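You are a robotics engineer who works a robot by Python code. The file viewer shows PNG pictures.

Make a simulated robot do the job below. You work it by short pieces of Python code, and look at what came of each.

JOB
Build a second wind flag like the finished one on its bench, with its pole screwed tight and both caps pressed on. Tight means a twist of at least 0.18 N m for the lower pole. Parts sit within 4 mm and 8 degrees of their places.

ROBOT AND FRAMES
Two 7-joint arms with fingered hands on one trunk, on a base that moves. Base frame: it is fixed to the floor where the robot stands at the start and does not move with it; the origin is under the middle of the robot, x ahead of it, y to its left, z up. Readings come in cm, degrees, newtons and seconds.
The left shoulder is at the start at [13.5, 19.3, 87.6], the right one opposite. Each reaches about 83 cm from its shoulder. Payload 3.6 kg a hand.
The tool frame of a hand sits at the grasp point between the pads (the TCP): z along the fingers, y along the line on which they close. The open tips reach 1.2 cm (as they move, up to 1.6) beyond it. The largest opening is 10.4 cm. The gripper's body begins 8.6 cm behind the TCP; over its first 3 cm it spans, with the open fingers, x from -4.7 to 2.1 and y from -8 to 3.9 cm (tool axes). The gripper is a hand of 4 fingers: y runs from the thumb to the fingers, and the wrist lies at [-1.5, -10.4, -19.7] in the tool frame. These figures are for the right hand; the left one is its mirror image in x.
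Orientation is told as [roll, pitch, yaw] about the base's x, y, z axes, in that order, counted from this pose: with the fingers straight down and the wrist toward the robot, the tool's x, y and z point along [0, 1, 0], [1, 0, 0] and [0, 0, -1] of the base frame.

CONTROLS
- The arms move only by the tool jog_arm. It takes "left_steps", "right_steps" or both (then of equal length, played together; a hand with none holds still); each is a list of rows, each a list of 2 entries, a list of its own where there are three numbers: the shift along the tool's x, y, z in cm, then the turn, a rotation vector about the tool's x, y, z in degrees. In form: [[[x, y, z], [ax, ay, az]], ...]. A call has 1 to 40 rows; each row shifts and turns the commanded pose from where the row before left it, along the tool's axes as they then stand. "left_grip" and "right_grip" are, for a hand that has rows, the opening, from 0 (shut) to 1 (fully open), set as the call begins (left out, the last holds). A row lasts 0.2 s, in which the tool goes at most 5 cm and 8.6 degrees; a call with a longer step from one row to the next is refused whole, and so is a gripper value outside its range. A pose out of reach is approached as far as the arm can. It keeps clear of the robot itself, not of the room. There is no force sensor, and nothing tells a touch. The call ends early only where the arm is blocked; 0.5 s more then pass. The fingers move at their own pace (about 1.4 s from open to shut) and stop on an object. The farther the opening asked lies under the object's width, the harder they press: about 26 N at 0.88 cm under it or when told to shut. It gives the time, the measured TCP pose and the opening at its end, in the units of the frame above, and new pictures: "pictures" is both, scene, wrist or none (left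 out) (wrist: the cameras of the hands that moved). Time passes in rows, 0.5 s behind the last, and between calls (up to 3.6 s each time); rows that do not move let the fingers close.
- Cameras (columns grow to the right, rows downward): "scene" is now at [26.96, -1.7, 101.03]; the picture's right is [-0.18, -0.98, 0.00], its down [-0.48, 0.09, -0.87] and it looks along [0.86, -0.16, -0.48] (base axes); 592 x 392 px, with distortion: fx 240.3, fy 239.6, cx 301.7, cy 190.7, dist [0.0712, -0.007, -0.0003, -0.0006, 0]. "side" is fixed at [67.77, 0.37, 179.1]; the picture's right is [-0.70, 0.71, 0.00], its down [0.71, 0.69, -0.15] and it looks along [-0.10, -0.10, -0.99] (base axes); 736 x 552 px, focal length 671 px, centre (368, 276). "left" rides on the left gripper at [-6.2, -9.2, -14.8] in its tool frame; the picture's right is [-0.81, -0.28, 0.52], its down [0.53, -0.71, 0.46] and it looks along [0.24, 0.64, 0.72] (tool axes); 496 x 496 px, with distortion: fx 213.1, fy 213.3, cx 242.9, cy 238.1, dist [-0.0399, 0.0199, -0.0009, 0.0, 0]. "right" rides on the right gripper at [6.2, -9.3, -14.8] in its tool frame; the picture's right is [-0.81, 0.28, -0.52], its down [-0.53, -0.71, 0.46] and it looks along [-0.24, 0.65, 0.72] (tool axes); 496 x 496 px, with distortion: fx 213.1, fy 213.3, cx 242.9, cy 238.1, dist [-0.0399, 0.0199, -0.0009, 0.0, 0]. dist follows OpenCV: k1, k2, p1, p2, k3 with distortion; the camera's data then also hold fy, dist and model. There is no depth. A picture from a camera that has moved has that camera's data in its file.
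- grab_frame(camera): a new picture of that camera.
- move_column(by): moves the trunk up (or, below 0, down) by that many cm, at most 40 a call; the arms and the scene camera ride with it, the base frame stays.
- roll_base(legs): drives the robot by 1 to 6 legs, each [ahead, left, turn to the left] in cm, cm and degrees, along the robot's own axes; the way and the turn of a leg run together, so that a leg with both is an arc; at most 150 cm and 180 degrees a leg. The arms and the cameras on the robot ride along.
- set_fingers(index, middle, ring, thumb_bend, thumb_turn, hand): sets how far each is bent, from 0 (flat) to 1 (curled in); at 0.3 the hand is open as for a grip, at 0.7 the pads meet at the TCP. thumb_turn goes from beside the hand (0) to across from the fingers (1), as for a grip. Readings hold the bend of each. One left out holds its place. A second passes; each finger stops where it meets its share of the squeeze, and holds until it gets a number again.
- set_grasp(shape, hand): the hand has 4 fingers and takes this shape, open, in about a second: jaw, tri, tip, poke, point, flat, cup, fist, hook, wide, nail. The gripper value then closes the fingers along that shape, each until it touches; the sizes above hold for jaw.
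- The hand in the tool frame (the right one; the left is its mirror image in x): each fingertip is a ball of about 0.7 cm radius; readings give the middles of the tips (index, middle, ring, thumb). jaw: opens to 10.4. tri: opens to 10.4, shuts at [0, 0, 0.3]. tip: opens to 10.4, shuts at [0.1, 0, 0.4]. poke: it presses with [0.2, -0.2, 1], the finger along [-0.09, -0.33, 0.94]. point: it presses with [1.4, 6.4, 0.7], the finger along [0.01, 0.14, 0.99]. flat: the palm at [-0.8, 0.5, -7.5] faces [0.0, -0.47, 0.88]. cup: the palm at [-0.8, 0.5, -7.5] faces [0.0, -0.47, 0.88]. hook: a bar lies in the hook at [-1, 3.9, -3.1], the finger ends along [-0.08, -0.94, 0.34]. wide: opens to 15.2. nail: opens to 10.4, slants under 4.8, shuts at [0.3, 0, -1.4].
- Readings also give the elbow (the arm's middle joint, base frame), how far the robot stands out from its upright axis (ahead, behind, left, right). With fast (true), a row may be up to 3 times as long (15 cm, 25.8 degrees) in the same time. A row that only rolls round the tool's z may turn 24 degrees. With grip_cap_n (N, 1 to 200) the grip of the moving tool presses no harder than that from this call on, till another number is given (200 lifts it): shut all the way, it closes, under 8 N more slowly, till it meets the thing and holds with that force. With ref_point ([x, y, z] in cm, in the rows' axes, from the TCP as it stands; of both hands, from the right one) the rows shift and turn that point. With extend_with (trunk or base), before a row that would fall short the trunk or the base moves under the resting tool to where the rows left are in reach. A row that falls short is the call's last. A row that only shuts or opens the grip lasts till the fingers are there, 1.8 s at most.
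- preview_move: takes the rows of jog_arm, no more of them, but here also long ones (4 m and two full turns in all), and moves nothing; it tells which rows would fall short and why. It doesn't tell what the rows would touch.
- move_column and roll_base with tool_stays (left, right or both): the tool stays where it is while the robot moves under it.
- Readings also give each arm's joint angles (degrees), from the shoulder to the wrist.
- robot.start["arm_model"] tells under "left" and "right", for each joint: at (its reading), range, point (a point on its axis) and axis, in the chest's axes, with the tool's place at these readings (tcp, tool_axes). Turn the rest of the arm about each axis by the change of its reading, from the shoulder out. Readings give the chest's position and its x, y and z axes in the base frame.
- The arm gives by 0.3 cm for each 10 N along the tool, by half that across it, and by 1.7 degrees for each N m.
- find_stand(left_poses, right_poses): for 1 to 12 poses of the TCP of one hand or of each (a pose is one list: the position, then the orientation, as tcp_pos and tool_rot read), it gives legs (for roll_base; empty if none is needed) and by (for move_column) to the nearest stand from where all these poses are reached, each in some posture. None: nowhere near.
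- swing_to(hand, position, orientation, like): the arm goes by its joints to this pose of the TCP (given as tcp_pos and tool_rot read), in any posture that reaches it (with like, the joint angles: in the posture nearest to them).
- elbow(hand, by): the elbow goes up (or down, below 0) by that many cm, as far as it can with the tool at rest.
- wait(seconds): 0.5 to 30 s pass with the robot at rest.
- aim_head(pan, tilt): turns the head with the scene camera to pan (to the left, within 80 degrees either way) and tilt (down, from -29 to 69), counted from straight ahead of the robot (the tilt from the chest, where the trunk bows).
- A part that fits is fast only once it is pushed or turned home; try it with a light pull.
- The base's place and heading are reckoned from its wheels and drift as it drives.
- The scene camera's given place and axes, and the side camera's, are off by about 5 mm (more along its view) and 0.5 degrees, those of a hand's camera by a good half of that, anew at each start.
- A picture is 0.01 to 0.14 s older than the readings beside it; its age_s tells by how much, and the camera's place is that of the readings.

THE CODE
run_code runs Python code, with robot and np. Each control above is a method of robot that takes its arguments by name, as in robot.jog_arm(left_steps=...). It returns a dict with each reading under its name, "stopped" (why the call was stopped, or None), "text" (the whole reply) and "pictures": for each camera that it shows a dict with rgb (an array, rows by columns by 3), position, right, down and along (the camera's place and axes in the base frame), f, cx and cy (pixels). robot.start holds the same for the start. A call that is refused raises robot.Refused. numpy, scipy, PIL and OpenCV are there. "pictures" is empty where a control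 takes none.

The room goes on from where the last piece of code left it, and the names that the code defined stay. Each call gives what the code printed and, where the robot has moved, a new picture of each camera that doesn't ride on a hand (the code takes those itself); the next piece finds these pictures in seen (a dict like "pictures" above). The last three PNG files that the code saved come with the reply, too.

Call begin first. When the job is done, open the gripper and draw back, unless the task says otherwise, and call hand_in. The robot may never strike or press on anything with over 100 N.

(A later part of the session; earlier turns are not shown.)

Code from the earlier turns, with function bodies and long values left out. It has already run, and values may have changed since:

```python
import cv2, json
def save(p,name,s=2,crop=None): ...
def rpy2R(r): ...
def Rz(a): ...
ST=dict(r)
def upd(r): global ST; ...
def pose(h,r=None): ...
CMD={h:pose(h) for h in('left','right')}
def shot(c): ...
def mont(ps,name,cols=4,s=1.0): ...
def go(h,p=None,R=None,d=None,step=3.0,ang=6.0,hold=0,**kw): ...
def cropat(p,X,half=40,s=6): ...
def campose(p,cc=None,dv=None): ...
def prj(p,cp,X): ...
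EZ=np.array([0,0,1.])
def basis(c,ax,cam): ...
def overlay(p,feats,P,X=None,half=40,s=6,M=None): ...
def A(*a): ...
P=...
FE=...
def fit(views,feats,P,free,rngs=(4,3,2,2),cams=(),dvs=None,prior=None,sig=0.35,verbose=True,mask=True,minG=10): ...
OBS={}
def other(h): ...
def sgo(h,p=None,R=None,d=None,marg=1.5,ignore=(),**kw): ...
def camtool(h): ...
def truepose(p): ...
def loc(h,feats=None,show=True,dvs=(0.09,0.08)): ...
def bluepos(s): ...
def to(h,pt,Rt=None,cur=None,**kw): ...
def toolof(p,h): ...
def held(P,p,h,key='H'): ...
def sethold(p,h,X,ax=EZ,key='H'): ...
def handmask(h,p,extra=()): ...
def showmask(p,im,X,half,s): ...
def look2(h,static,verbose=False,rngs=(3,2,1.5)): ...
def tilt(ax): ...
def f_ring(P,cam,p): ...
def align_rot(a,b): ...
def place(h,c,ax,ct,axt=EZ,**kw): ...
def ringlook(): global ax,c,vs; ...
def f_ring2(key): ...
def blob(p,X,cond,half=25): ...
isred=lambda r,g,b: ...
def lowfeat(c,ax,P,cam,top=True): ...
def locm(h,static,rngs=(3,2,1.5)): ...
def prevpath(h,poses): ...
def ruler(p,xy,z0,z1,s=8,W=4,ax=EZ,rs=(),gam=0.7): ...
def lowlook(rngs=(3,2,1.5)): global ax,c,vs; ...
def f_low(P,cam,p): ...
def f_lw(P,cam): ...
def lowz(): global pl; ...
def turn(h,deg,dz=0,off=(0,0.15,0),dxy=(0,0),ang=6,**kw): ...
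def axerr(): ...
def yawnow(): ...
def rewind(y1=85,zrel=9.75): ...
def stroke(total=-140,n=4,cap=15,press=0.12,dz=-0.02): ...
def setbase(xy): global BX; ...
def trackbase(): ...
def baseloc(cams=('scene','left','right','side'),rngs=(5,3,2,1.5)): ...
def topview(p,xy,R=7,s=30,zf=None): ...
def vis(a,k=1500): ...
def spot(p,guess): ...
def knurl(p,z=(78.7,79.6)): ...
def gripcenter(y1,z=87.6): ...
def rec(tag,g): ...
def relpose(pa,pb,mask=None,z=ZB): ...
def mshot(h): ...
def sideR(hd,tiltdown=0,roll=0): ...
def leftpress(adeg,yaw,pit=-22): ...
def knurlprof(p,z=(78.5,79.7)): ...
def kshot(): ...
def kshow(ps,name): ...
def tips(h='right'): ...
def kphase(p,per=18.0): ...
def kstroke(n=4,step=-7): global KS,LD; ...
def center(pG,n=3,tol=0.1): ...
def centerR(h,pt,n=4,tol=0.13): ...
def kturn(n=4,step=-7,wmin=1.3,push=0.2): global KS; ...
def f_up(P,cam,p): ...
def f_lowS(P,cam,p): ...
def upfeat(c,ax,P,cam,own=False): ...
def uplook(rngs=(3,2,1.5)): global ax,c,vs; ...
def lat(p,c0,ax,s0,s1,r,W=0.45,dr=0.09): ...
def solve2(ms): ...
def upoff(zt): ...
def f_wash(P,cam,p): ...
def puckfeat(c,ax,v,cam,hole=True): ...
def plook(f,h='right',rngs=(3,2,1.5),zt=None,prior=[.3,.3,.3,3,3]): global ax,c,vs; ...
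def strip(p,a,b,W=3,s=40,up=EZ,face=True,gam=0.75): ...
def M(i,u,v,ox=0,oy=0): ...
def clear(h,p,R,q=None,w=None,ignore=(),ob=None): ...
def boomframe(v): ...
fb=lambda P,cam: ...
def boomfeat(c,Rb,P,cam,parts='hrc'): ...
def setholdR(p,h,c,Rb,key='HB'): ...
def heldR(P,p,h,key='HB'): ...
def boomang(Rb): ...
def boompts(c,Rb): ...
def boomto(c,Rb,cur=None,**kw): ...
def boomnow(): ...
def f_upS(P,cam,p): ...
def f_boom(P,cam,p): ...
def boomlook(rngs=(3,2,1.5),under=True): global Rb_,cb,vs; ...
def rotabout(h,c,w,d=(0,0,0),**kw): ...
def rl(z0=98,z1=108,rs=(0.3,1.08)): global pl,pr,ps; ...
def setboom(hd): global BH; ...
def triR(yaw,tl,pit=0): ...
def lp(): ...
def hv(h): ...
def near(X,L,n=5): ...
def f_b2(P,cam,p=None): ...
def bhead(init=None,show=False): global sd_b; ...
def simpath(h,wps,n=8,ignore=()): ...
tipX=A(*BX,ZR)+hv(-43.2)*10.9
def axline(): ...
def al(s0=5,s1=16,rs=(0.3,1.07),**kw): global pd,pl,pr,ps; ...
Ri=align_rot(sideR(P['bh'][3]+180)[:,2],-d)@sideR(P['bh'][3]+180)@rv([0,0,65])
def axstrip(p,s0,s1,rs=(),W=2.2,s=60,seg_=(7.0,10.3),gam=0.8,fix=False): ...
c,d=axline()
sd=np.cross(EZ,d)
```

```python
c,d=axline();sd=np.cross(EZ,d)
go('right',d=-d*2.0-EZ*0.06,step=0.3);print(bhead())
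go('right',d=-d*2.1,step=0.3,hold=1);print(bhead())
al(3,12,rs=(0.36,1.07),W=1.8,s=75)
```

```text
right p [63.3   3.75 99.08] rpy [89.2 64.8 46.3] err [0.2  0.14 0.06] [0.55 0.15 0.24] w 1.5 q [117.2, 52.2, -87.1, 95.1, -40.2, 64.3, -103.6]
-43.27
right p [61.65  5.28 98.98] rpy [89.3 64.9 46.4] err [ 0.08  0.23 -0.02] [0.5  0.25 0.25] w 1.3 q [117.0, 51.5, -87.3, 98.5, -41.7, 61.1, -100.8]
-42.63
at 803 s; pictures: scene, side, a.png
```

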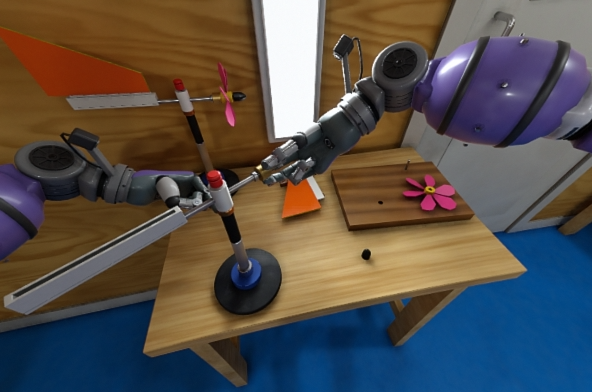

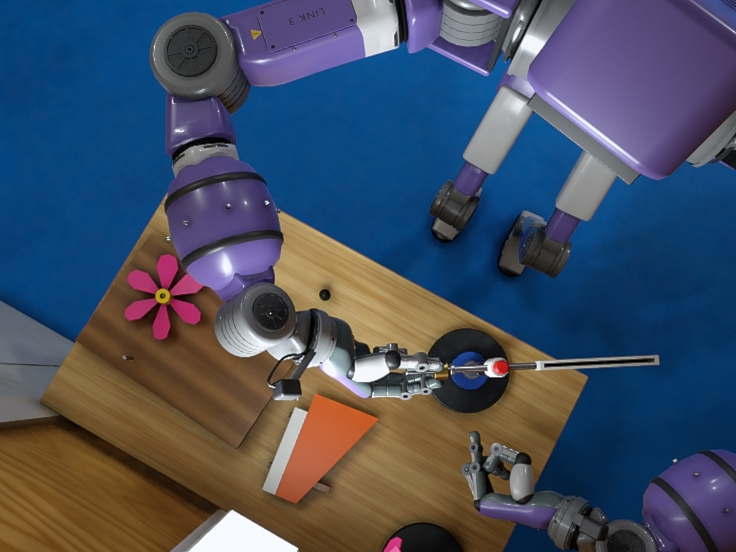

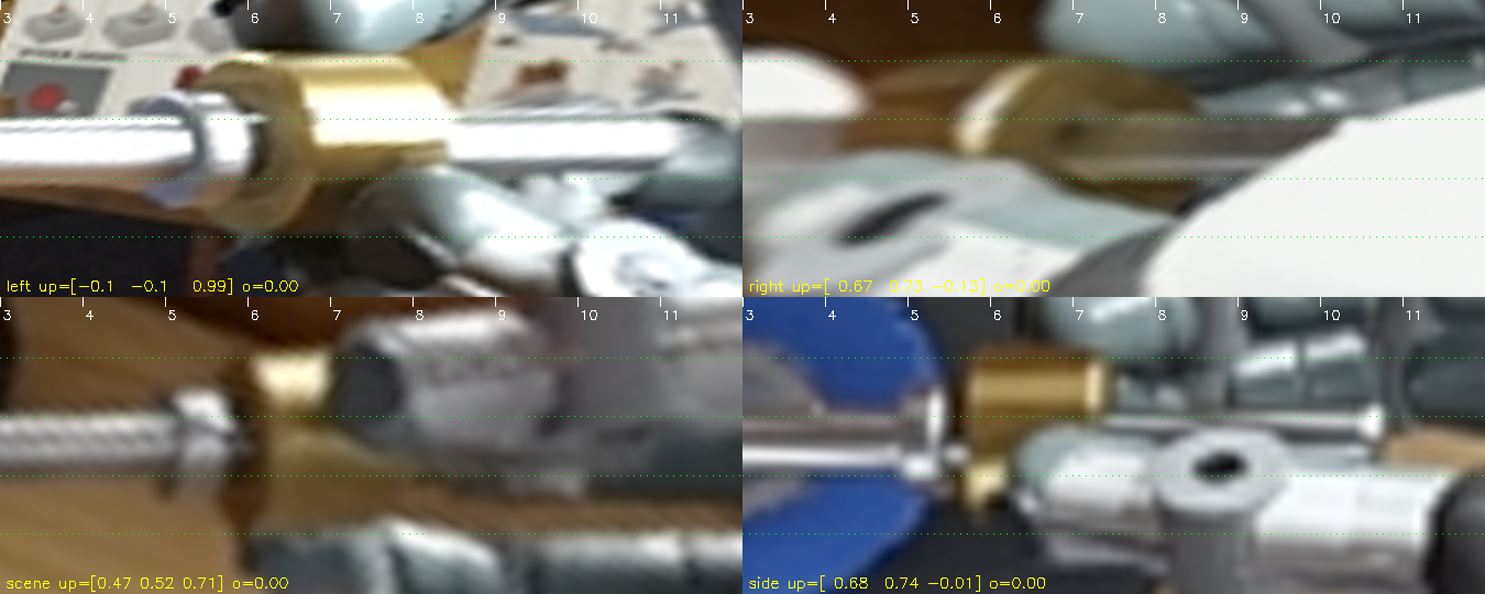

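```python
c,d=axline();sd=np.cross(EZ,d)
go('right',d=-d*0.3-sd*0.05,step=0.1,hold=1)
go('right',hold=4,grip=0.27)
print(bhead());c,d=axline()
go('right',d=d*3,step=0.6,quiet=True);go('right',d=d*6,step=1.5,hold=1)
print(bhead())
al(3,12,rs=(0.36,1.07),W=1.8,s=75)
```

```text
right p [61.33  5.44 98.96] rpy [89.3 64.9 46.3] err [ 0.01  0.23 -0.04] [0.5  0.25 0.15] w 1.29 q [117.1, 51.6, -87.3, 99.0, -41.8, 60.8, -100.3]
right p [61.3   5.45 99.01] rpy [89.2 64.8 46.3] err [-0.02  0.24  0.01] [0.55 0.15 0.24] w 2.67 q [117.1, 51.5, -87.3, 99.0, -41.8, 60.8, -100.3]
-43.15
right p [67.72 -0.54 98.92] rpy [89.4 64.8 46.3] err [-0.16  0.4  -0.14] [0.6  0.21 0.06] w 2.67 q [117.8, 52.5, -87.2, 82.7, -37.0, 74.5, -111.7]
-43.09
at 809 s; pictures: scene, side, a.png
```

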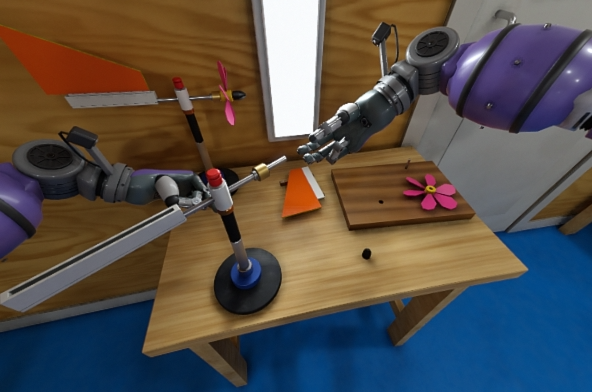

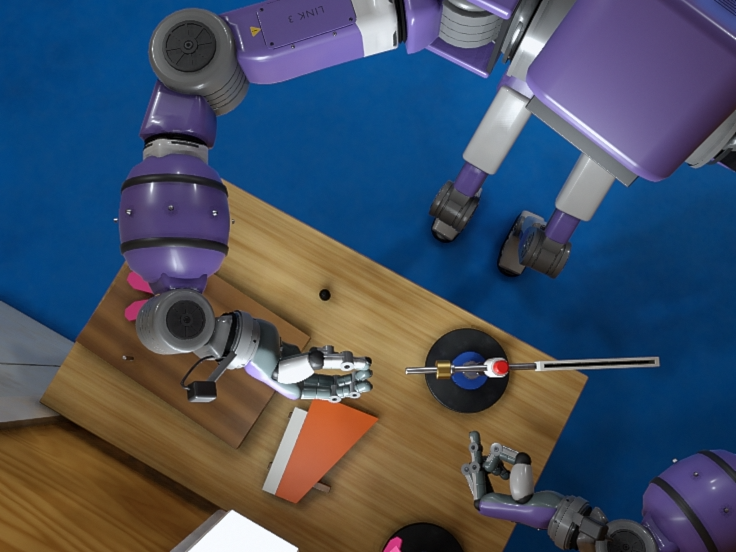

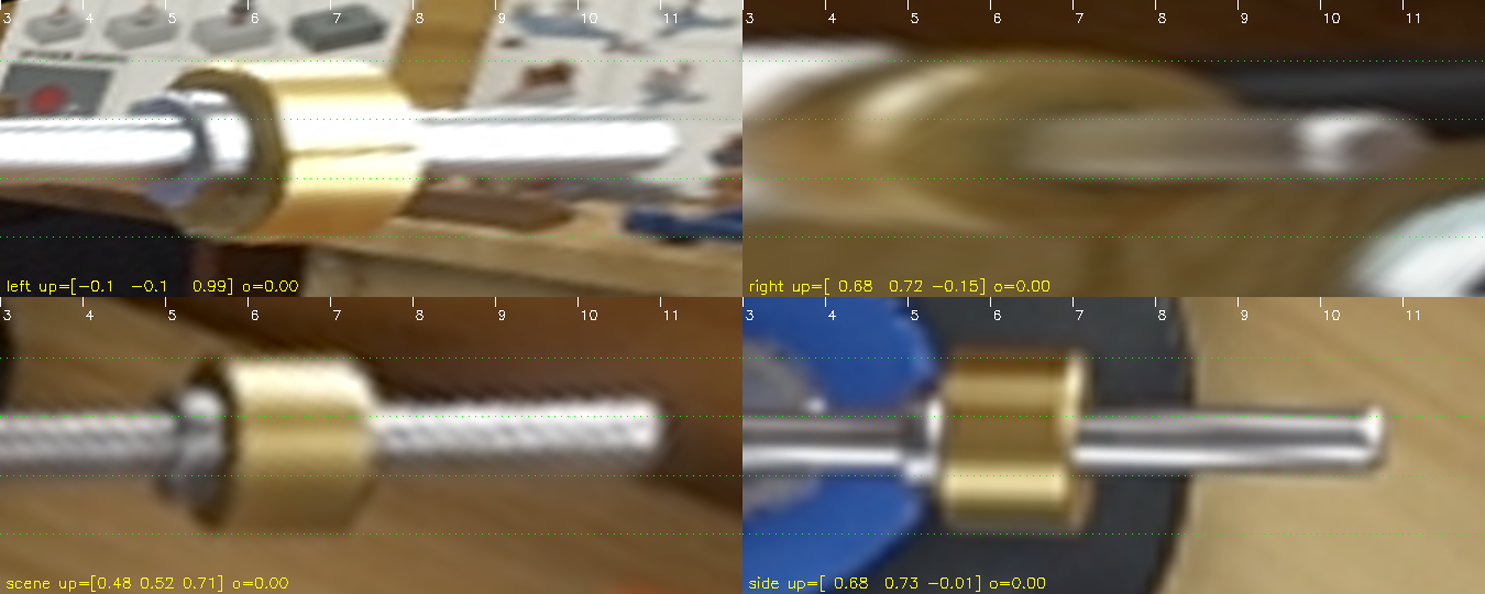

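```python
OBS.pop('newprop');OBS.pop('boomS')
sgo('right',tipX+hv(-43.2)*10+A(0,0,2),Ri,marg=2)
Rg=rpy2R([0,0,-16])
sgo('right',(76,-22,100),Rg,marg=2)
sgo('right',(82,-33,88),Rg,marg=2,hold=2,grip=0.21,cap=4)
v1=mshot('right')
sgo('right',(82.5,-32.5,82.5),Rg,marg=1.5,hold=2)
v2=mshot('right');print(tips())
print(P['prop']);print(fit([v1,v2],{'prop':FE['prop']},P,[('prop',[0,1])],rngs=(4,3,2)),P['prop'])
mont([overlay(v,{'prop':FE['prop']},P,A(*P['prop'][:2],78.5),60,5) for v in(v1,v2)],'a.png',2,1.2)
```

```text
right p [ 71.52  -3.85 100.86] rpy [89.3 64.8 46.2] err [ 0.12  0.22 -0.04] [ 0.22 -0.06 -0.05] w 2.66 q [119.2, 50.6, -85.3, 70.6, -36.3, 84.3, -115.3]
right p [ 75.86 -21.72  99.95] rpy [  0.1   0.1 -16.1] err [-0.14  0.28 -0.05] [ 0.12  0.07 -0.1 ] w 2.66 q [147.0, 68.6, -100.5, 114.9, -113.0, 89.4, -102.9]
right p [ 81.79 -32.8   87.71] rpy [  0.2   0.  -16.1] err [-0.21  0.2  -0.29] [ 0.19 -0.06 -0.1 ] w 2.3 q [131.9, 77.2, -105.4, 99.7, -122.2, 64.0, -115.2]
right p [ 82.48 -32.32  82.07] rpy [  0.2   0.  -16.1] err [-0.02  0.18 -0.43] [ 0.19 -0.06 -0.1 ] w 2.3 q [125.2, 74.1, -108.7, 96.6, -127.4, 56.6, -108.7]
idx [0.9  1.81 0.41] mid [-0.87  1.85  0.44] th [-0.03 -1.85  0.29]
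[ 81.02 -30.3    1.08  78.86   0.4 ]
rng 2 n 48 med|r| 0.403 frac>1px 0.06
({('prop', 0): 0.01, ('prop', 1): 0.009}, array([], dtype=float64)) [ 80.99 -30.22   1.08  78.86   0.4 ]
at 816 s; pictures: scene, side, a.png
```

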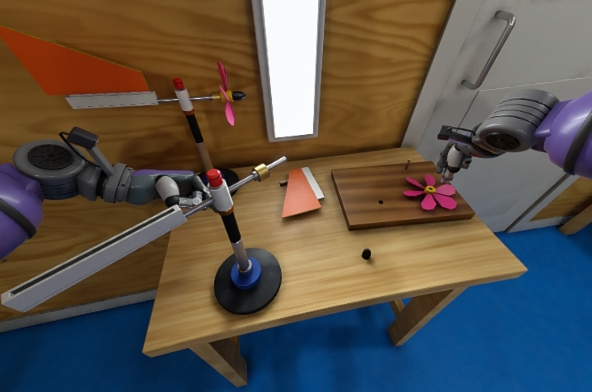

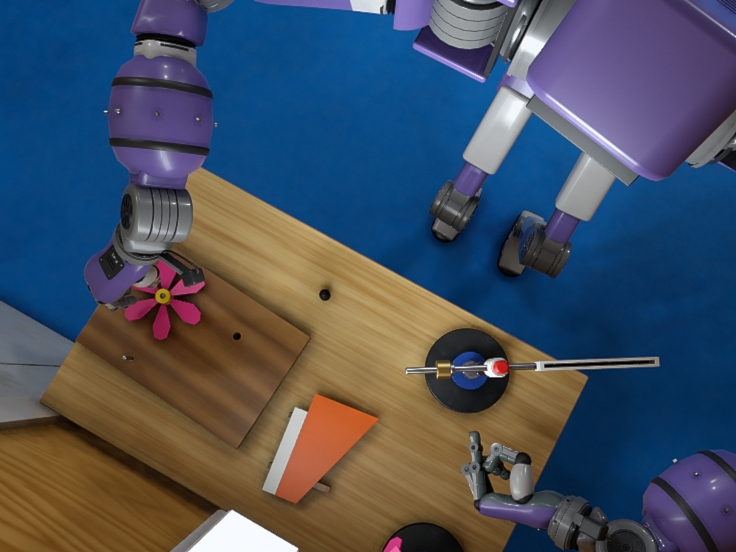

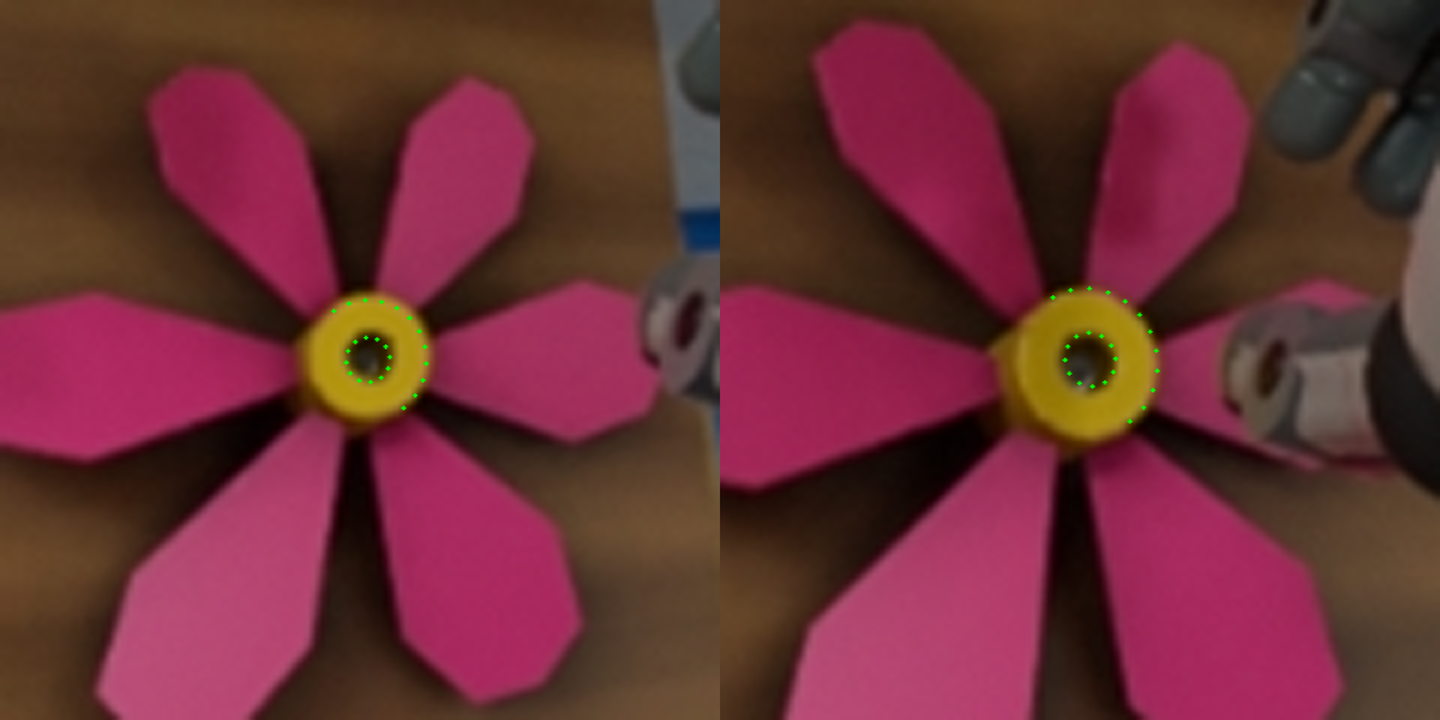

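```python
cxy=A(81.0,-30.24,0)-Rg@A(0.0,0.08,0)
to('right',cxy+EZ*80.8,Rg,step=0.8,hold=1);centerR('right',cxy+EZ*80.2)
to('right',cxy+EZ*79.35,step=0.3,hold=1);centerR('right',cxy+EZ*79.3)
ims=[];X=A(81,-30.24,78.5)
for k in range(4):
    v=shot('right');ims.append(cropat(v,X,45,4));ims.append(cropat(shot('scene'),X,30,6))
    if k<3: go('right',d=(0,0,-0.17),hold=1)
mont(ims[::2]+ims[1::2],'a.png',4,1)
```

```text
right p [ 80.92 -29.99  80.97] rpy [  0.2   0.  -16.1] err [-0.02  0.41 -0.26] [ 0.38 -0.11 -0.2 ] w 2.3 q [123.4, 73.2, -108.6, 101.0, -131.2, 58.7, -102.5]
err [ 0.05  0.06 -0.03]
right p [ 81.   -30.31  79.4 ] rpy [  0.2   0.  -16.1] err [ 0.1   0.37 -0.24] [ 0.38 -0.11 -0.2 ] w 2.3 q [121.3, 72.8, -109.1, 99.9, -132.8, 56.7, -101.1]
err [-0.01 -0.03 -0.01]
right p [ 80.82 -30.16  79.02] rpy [  0.2   0.  -16.1] err [-0.04  0.43 -0.25] [ 0.38 -0.11 -0.2 ] w 2.34 q [120.8, 72.8, -109.0, 100.1, -133.3, 56.5, -100.6]
right p [ 80.86 -30.22  78.94] rpy [  0.2   0.  -16.1] err [ 0.    0.37 -0.16] [ 0.38 -0.11 -0.2 ] w 2.37 q [120.6, 72.7, -109.0, 99.9, -133.4, 56.3, -100.6]
right p [ 80.82 -30.08  79.03] rpy [  0.4   0.  -16.1] err [-0.04  0.51  0.1 ] [ 0.58 -0.17 -0.2 ] w 1.96 q [120.6, 72.6, -108.9, 99.5, -133.1, 56.1, -100.9]
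at 824 s; pictures: scene, side, a.png
```

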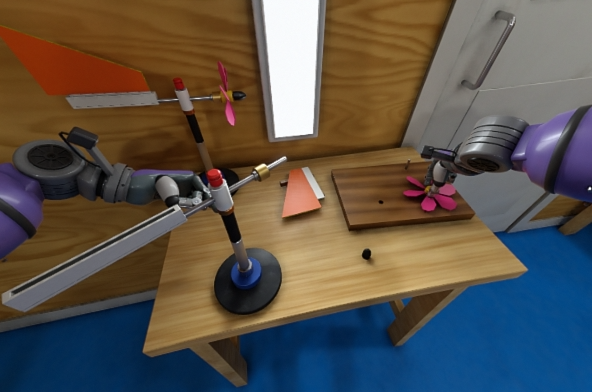

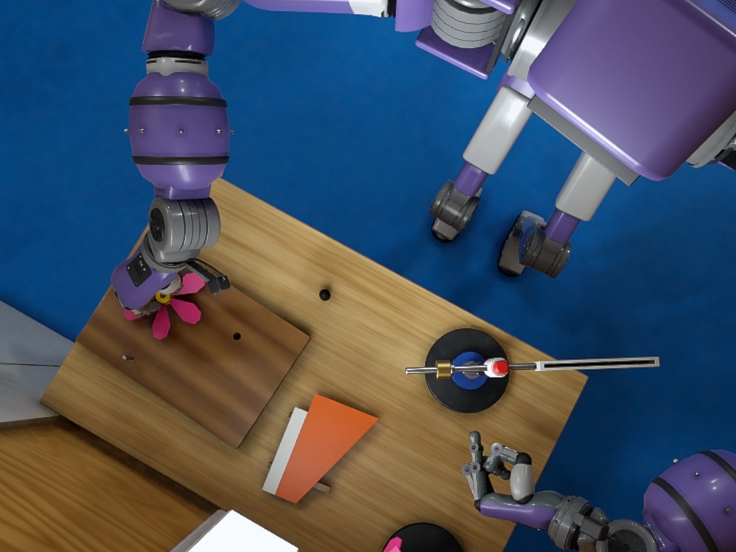

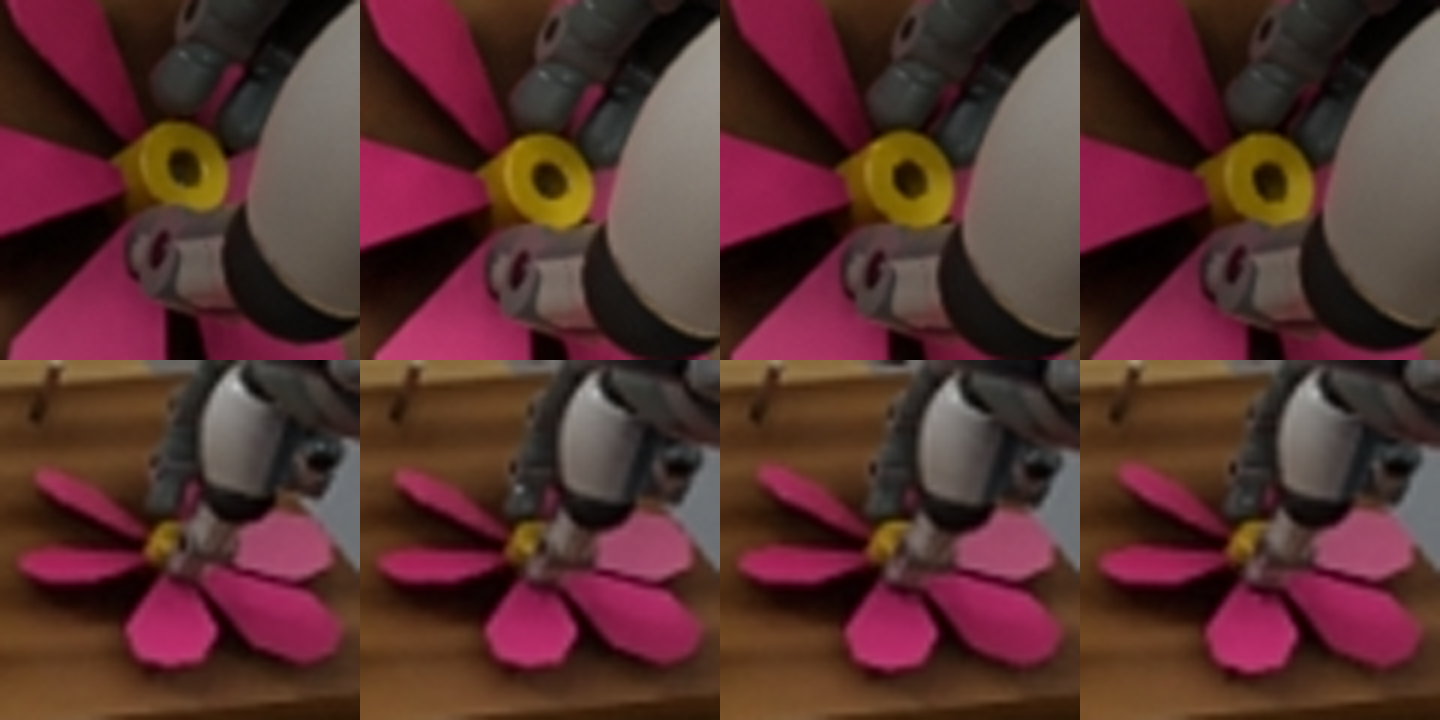

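```python
go('right',d=(0.1,-0.08,0.3),hold=1)
go('right',hold=10,grip=0,cap=4);print(tips())
go('right',hold=4,grip=0,cap=7);print(tips())
v1=shot('right');s1=shot('scene')
go('right',d=(0,0,0.8),step=0.2,hold=1);print(tips())
v2=shot('right');s2=shot('scene')
mont([cropat(v1,X,45,4),cropat(v2,X+EZ*0.8,45,4),cropat(s1,X,30,6),cropat(s2,X,30,6)],'a.png',4,1)
```

```text
right p [ 80.99 -30.47  79.04] rpy [  0.3   0.  -16.1] err [ 0.03  0.2  -0.19] [ 0.48 -0.14 -0.2 ] w 2.48 q [120.7, 72.7, -108.8, 99.3, -133.0, 56.1, -101.3]
right p [ 81.   -30.44  79.07] rpy [  0.3   0.  -16.1] err [ 0.04  0.23 -0.16] [ 0.48 -0.14 -0.2 ] w 1.26 q [120.7, 72.7, -108.8, 99.3, -132.9, 56.1, -101.3]
idx [0.84 1.4  0.5 ] mid [-0.77  1.33  0.37] th [-0.01 -1.69  0.28]
right p [ 80.98 -30.44  79.07] rpy [  0.3   0.  -16.1] err [ 0.02  0.23 -0.16] [ 0.48 -0.14 -0.2 ] w 1.23 q [120.7, 72.7, -108.8, 99.4, -132.9, 56.1, -101.3]
idx [0.89 1.26 0.56] mid [-0.92  1.15  0.45] th [-0.03 -1.59  0.28]
right p [ 81.02 -30.49  79.84] rpy [  0.4   0.  -16.1] err [ 0.06  0.18 -0.19] [ 0.58 -0.17 -0.2 ] w 0.84 q [121.3, 73.1, -108.3, 99.8, -132.2, 56.9, -102.1]
idx [0.78 0.92 0.43] mid [-0.92  0.96  0.31] th [ 0.09 -0.92  0.15]
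at 829 s; pictures: scene, side, a.png
```

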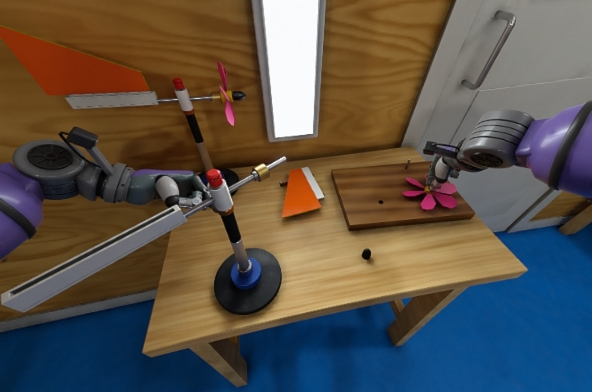

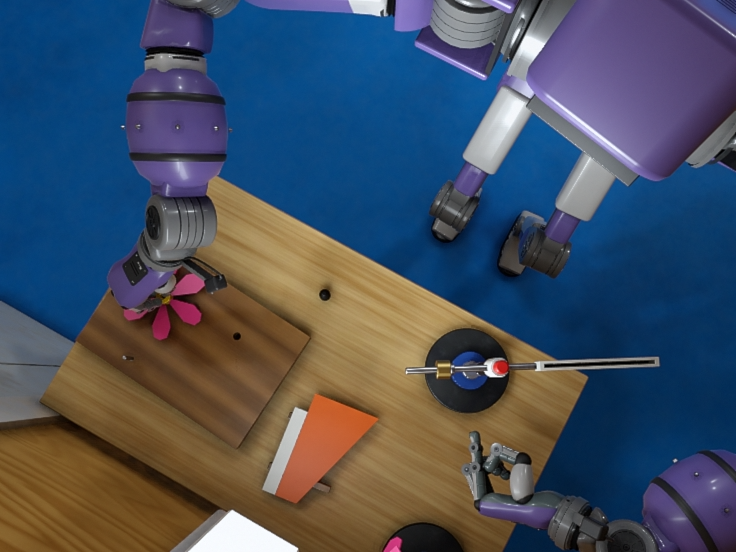

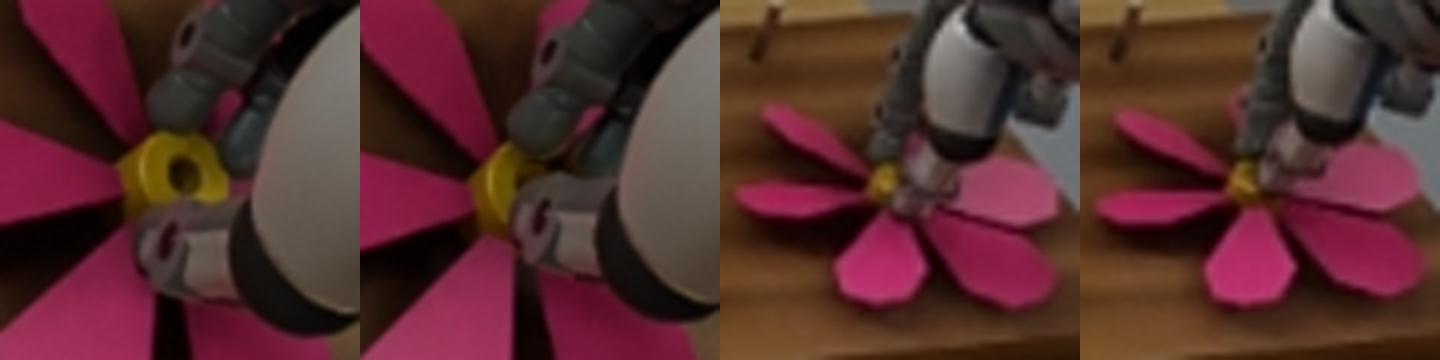

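```python
go('right',d=(0,0,4),step=0.8,grip=0.22)
Rg=Rz(14)@rpy2R([0,-3,0])
go('right',(83,-32,86),Rg)
upd(robot.set_grasp(shape='tip',hand='right'))
go('right',(82.8,-32,83),Rg,hold=3,grip=0.235,cap=4);print(tips())
v2=mshot('right')
print(fit([v2],{'prop':FE['prop']},P,[('prop',[0,1])],rngs=(4,3,2)),P['prop'])
def topview(p,c,z,W=7,s=50):
    xs=np.arange(W,-W,-1/s);X=A(c[0],c[1],z)+xs[:,None,None]*A(1,0,0)+xs[None,:,None]*A(0,1,0)
    uv=prj(p,campose(p),X.reshape(-1,3)).reshape(len(xs),len(xs),2).astype(np.float32);return cv2.remap(p['rgb'],uv[...,0],uv[...,1],cv2.INTER_CUBIC)
im=topview(v2,P['prop'],77.75)
for a in(14,194): cv2.line(im,(350,350),(int(350-300*np.sin(np.radians(a))),int(350-300*np.cos(np.radians(a)))),(0,255,0),1)
save(im,'a.png',1.2)
```

```text
right p [ 80.97 -30.44  83.83] rpy [  0.3   0.  -16.1] err [ 0.01  0.23 -0.2 ] [ 0.48 -0.14 -0.2 ] w 2.14 q [125.0, 74.9, -105.3, 102.2, -128.3, 62.1, -106.6]
right p [ 83.09 -31.8   85.98] rpy [ 0.1 -3.3 13.6] err [ 0.09  0.2  -0.02] [ 0.17 -0.27 -0.39] w 2.14 q [125.3, 79.6, -102.8, 93.3, -106.1, 42.0, -154.9]
right p [ 82.86 -31.81  82.94] rpy [ 0.2 -3.2 14.1] err [ 0.06  0.19 -0.06] [ 0.24 -0.15  0.11] w 2.99 q [121.4, 78.9, -104.0, 92.2, -107.8, 37.2, -153.7]
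idx [0.04 1.87 0.42] mid [-0.92 -0.34 -4.73] th [ 0.02 -2.39  0.31]
rng 2 n 24 med|r| 0.163 frac>1px 0.00
({('prop', 0): 0.011, ('prop', 1): 0.01}, array([], dtype=float64)) [ 81.02 -30.42   1.08  78.86   0.4 ]
at 835 s; pictures: scene, side, a.png
```

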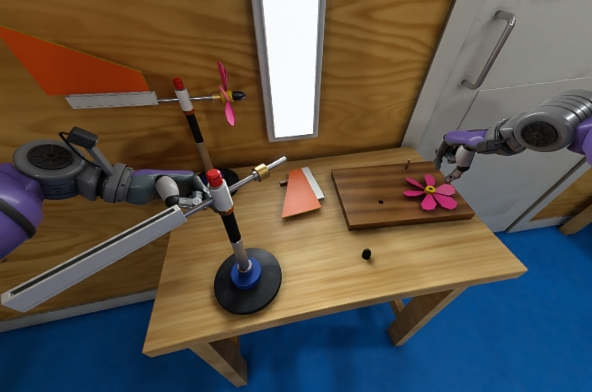

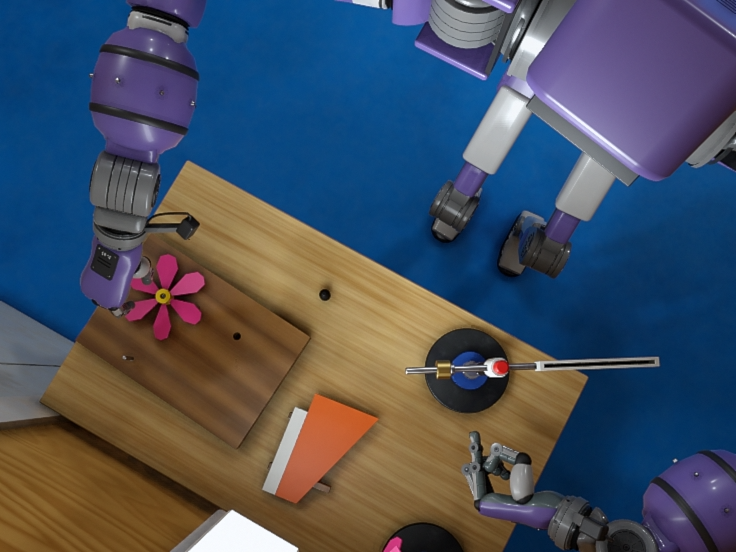

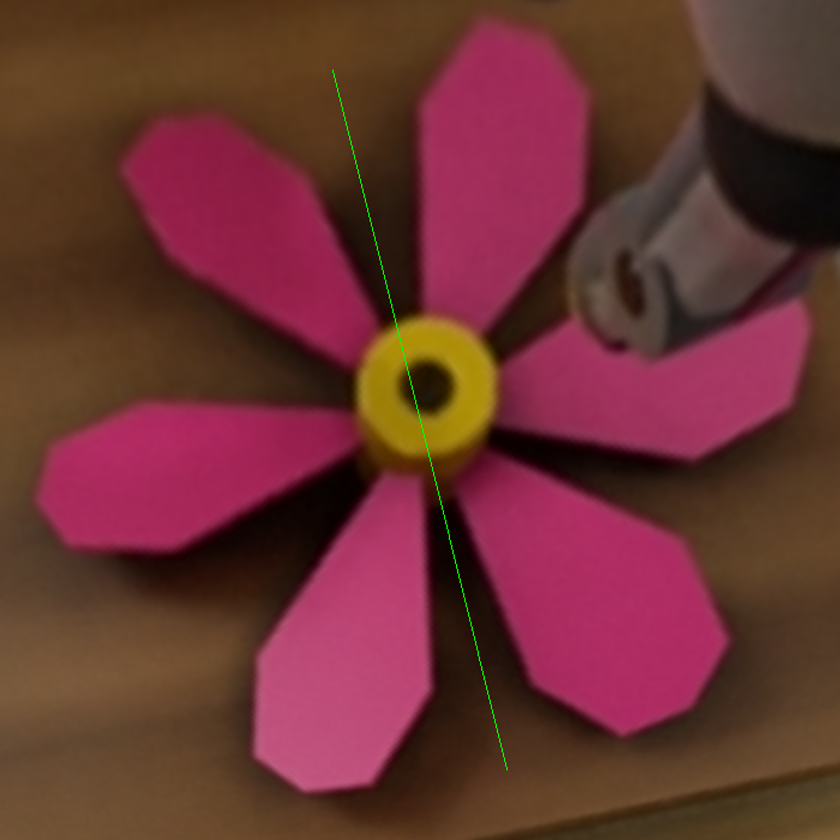

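```python
Rg=Rz(-39)@rpy2R([0,-3,0])
sgo('right',(82.5,-31.5,84),Rg,hold=2,marg=1.5);print(tips())
v2=mshot('right')
print(fit([v2],{'prop':FE['prop']},P,[('prop',[0,1])],rngs=(4,3,2)),P['prop'])
T_=np.array(ST['right_fingertips']);mid=(T_[0]+T_[3])/2;print(mid)
cxy=A(P['prop'][0]*0.5+81.0*0.5,P['prop'][1]*0.5-30.32*0.5,0)-Rg@A(mid[0],mid[1],0)*A(1,1,0)
to('right',cxy+EZ*80.8,Rg,step=0.8,hold=1);centerR('right',cxy+EZ*80.2)
to('right',cxy+EZ*79.15,step=0.3,hold=1);centerR('right',cxy+EZ*79.1)
ims=[];X=A(81,-30.3,78.5);e0=(pose('right')[0]-CMD['right'][0])[2]
for k in range(5):
    go('right',d=(0,0,-0.16),hold=1)
    v=shot('right');ims.append(cropat(v,X,40,3.5));ims.append(cropat(shot('scene'),X,28,5))
    if (pose('right')[0]-CMD['right'][0])[2]-e0>0.22: break
mont(ims[::2]+ims[1::2],'a.png',len(ims)//2,1);print(tips())
```

```text
right p [ 82.58 -31.48  83.61] rpy [  0.2  -3.  -39.3] err [ 0.08  0.02 -0.39] [ 0.15 -0.13 -0.29] w 2.56 q [119.5, 67.4, -100.4, 97.2, -133.8, 77.8, -84.5]
idx [0.04 1.87 0.42] mid [-0.96 -0.3  -4.66] th [ 0.06 -1.99  0.26]
rng 2 n 24 med|r| 0.202 frac>1px 0.00
({('prop', 0): 0.011, ('prop', 1): 0.012}, array([], dtype=float64)) [ 81.07 -30.21   1.08  78.86   0.4 ]
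[ 0.05 -0.06  0.34]
right p [ 81.   -30.07  80.98] rpy [  0.   -2.9 -38.9] err [ 0.03  0.29 -0.21] [ 0.22 -0.05 -0.19] w 2.56 q [116.4, 66.9, -101.4, 99.9, -136.5, 77.5, -79.8]
err [0.01 0.05 0.06]
right p [ 81.08 -30.19  79.06] rpy [  0.   -2.9 -38.9] err [ 0.07  0.5  -0.24] [ 0.22 -0.05 -0.19] w 2.56 q [114.1, 66.1, -101.9, 98.4, -138.0, 75.4, -78.3]
err [ 0.01  0.03 -0.08]
right p [ 81.07 -30.32  78.99] rpy [  0.   -2.9 -38.9] err [-0.04  0.43 -0.16] [ 0.22 -0.05 -0.19] w 2.56 q [113.9, 66.1, -101.9, 98.2, -138.0, 75.2, -78.3]
right p [ 81.07 -30.34  78.84] rpy [  0.   -2.9 -38.9] err [-0.04  0.41 -0.15] [ 0.22 -0.05 -0.19] w 2.57 q [113.7, 66.0, -101.9, 98.0, -138.1, 75.0, -78.2]
right p [ 81.17 -30.31  78.8 ] rpy [  0.   -2.7 -38.8] err [ 0.06  0.44 -0.03] [ 0.34  0.11 -0.09] w 2.6 q [113.6, 65.9, -101.9, 97.8, -138.0, 74.8, -78.2]
idx [0.13 1.59 0.23] mid [-0.91 -0.35 -4.94] th [ 0.   -1.92  0.32]
at 844 s; pictures: scene, side, a.png
```

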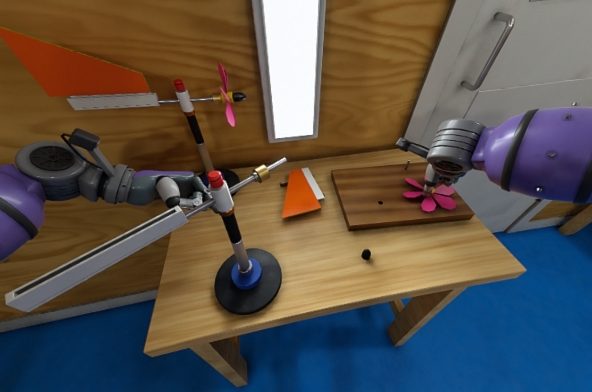

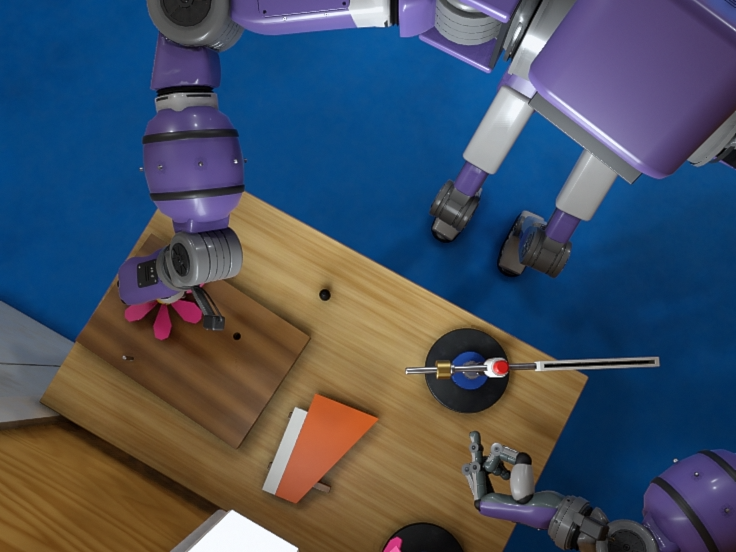

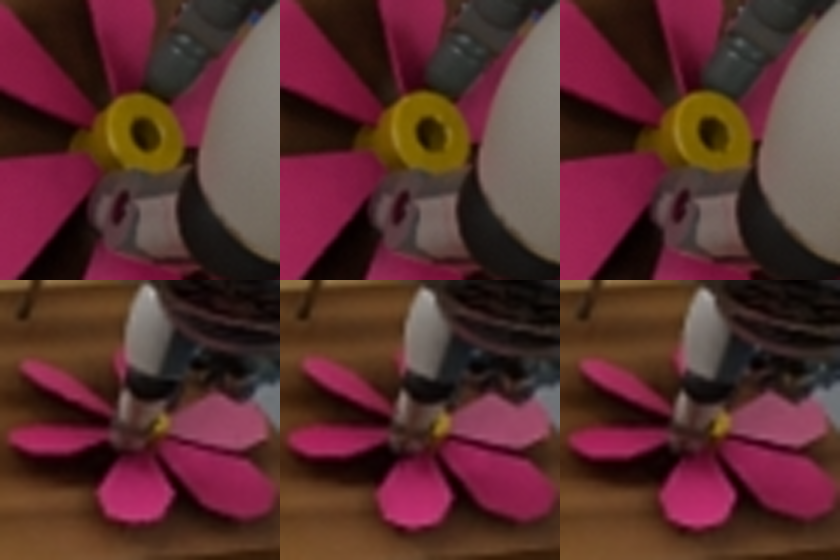

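```python
go('right',hold=8,grip=0,cap=4);print(tips())
go('right',hold=3,grip=0,cap=6);print(tips())
v1=shot('right');s1=shot('scene')
go('right',d=(0,0,0.6),step=0.1,hold=1);print(tips())
v2=shot('right');s2=shot('scene')
mont([cropat(v1,pose('right',v1['st'])[0],45,4),cropat(v2,pose('right')[0],45,4),cropat(s1,X,30,6),cropat(s2,X,30,6)],'a.png',4,1)
```

```text
right p [ 81.19 -30.31  78.8 ] rpy [  0.   -2.7 -38.8] err [ 0.08  0.44 -0.03] [ 0.34  0.11 -0.09] w 2.39 q [113.6, 65.9, -101.9, 97.8, -138.0, 74.8, -78.2]
idx [0.   1.61 0.23] mid [-0.95 -0.36 -5.48] th [ 0.01 -1.79  0.26]
right p [ 81.19 -30.3   78.83] rpy [  0.   -2.7 -38.8] err [ 0.08  0.45 -0.  ] [ 0.34  0.11 -0.09] w 2.07 q [113.7, 65.9, -101.9, 97.8, -138.0, 74.8, -78.3]
idx [0.04 1.45 0.29] mid [-0.91 -0.19 -5.77] th [-0.01 -1.64  0.36]
right p [ 81.19 -30.3   79.1 ] rpy [ -0.1  -2.9 -39. ] err [ 0.08  0.45 -0.33] [ 0.14  0.01 -0.29] w 2.02 q [114.0, 66.1, -101.6, 98.2, -137.8, 75.4, -78.6]
idx [0.04 1.45 0.29] mid [-0.91 -0.19 -5.77] th [-0.01 -1.64  0.36]
at 849 s; pictures: scene, side, a.png
```

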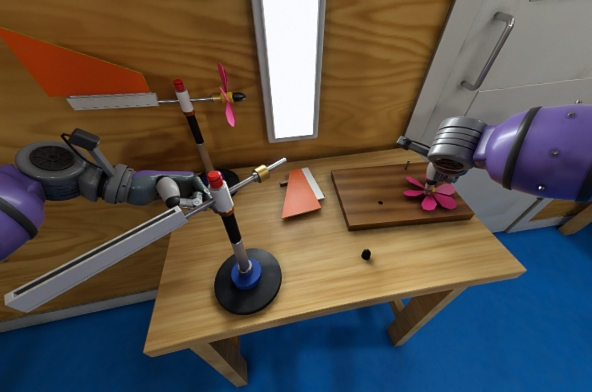

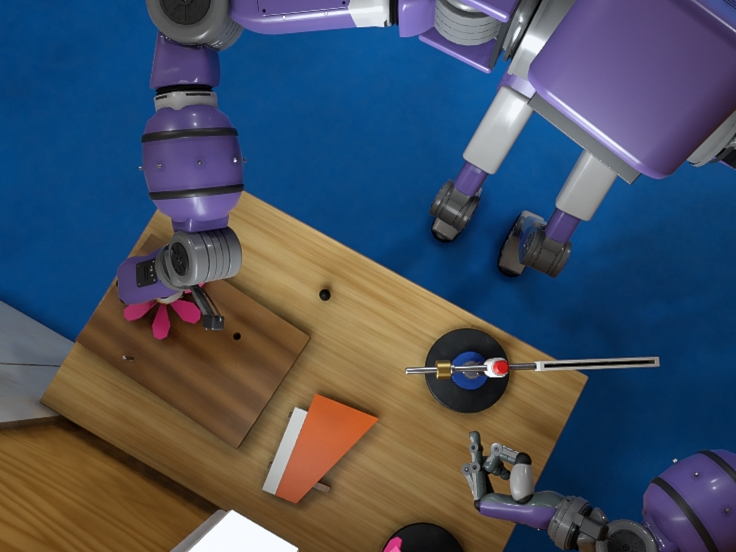

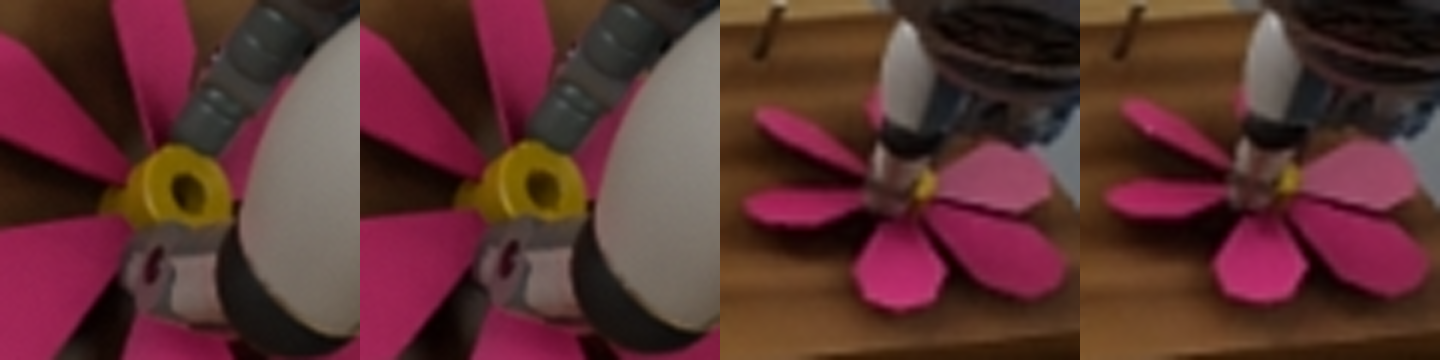

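```python
ims=[cropat(v2,pose('right',v2['st'])[0],45,4)];i2=[cropat(s2,X,30,6)]
for k in range(3):
    go('right',d=(0,0,0.9),step=0.15,hold=0)
    v=shot('right');ims.append(cropat(v,pose('right')[0],45,4));i2.append(cropat(shot('scene'),X,30,6))
    if ST['right_gripper_width']<1.6: break
mont(ims+i2,'a.png',len(ims),1);print(tips())
```

```text
right p [ 81.09 -30.28  80.01] rpy [ -0.1  -2.9 -39. ] err [-0.02  0.47 -0.32] [ 0.14  0.01 -0.29] w 2.01 q [114.9, 66.6, -101.0, 98.8, -137.1, 76.4, -79.6]
right p [ 81.11 -30.37  80.98] rpy [  0.   -2.9 -39. ] err [-0.    0.38 -0.25] [ 0.22 -0.05 -0.29] w 1.99 q [115.7, 67.2, -100.5, 99.6, -136.6, 77.3, -80.4]
right p [ 81.1  -30.33  81.85] rpy [ -0.1  -2.9 -39. ] err [-0.01  0.42 -0.28] [ 0.14  0.01 -0.29] w 1.99 q [116.5, 67.5, -99.9, 100.0, -135.9, 78.2, -81.3]
idx [0.04 1.45 0.29] mid [-0.91 -0.19 -5.77] th [-0.01 -1.64  0.36]
at 853 s; pictures: scene, side, a.png
```

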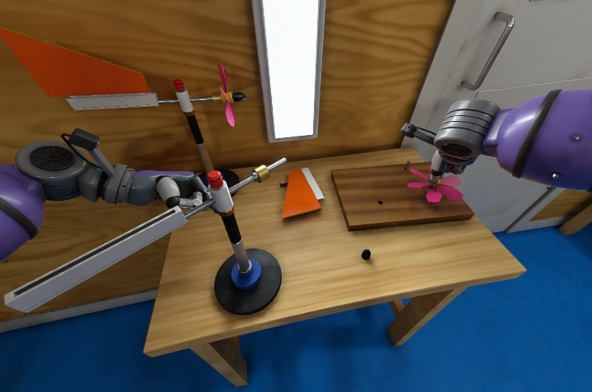

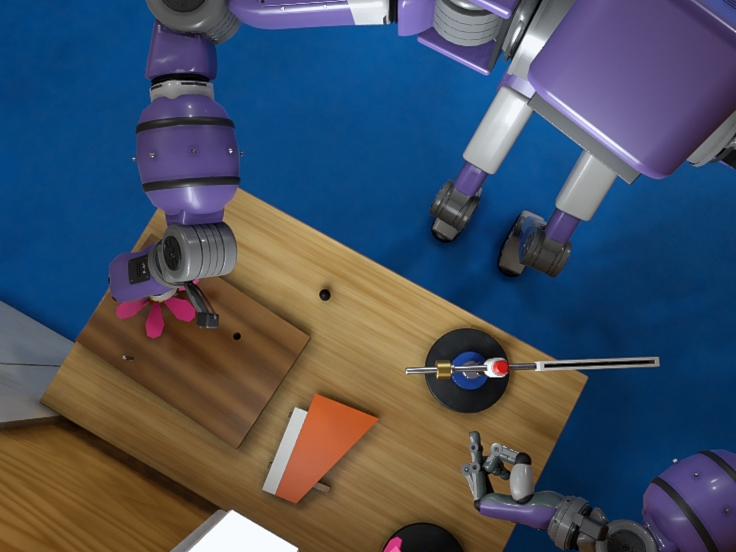

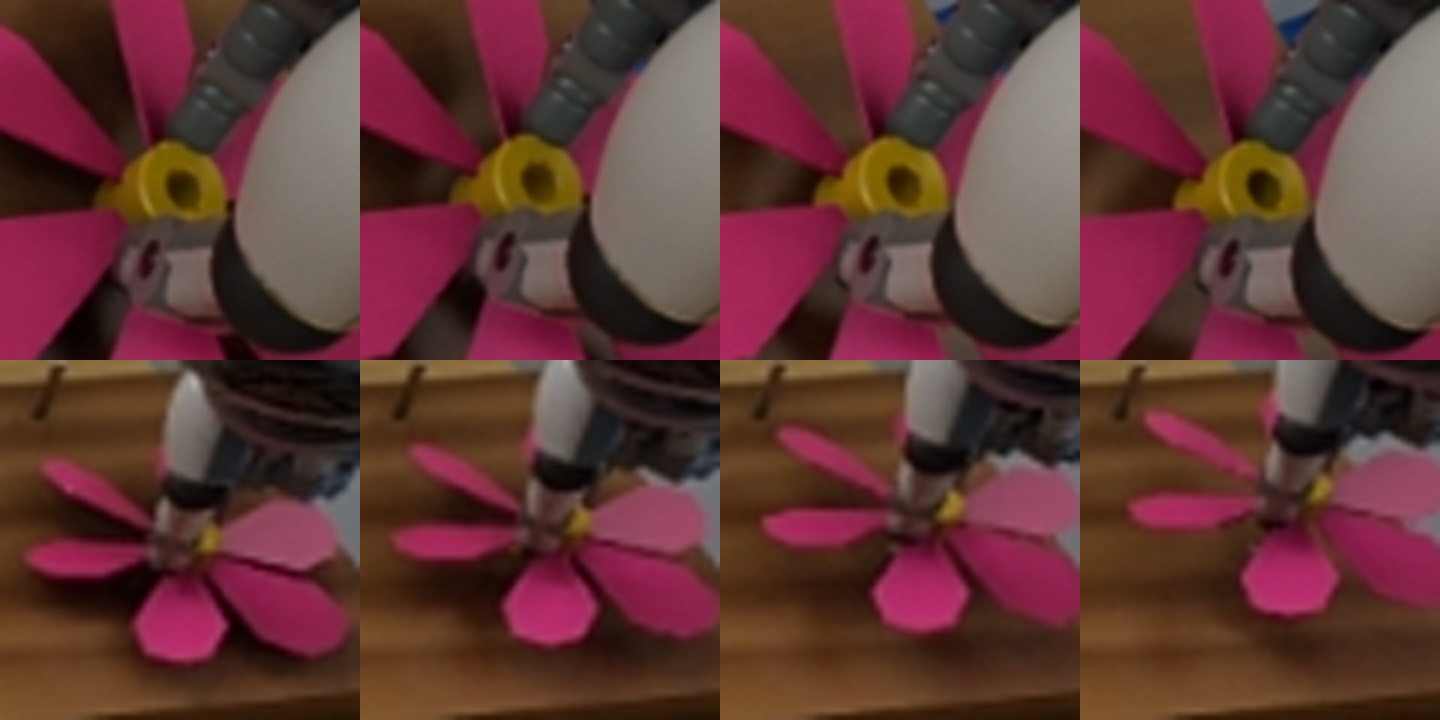

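```python
va=shot('right')
for k in range(3):
    go('right',hold=10,quiet=True);print(ST['right_gripper_width'],tips())
vb=shot('right')
d_=np.abs(va['rgb'].astype(int)-vb['rgb']).astype(np.uint8);mont([vb['rgb'],np.clip(d_*3.,0,255).astype(np.uint8)],'b.png',2,1.5)
```

```text
1.99 idx [0.04 1.45 0.29] mid [-0.91 -0.19 -5.77] th [-0.01 -1.64  0.36]
2.03 idx [0.04 1.45 0.29] mid [-0.91 -0.19 -5.77] th [-0.01 -1.64  0.36]
2.03 idx [0.04 1.45 0.29] mid [-0.91 -0.19 -5.77] th [-0.01 -1.64  0.36]
at 860 s; pictures: scene, side, b.png
```

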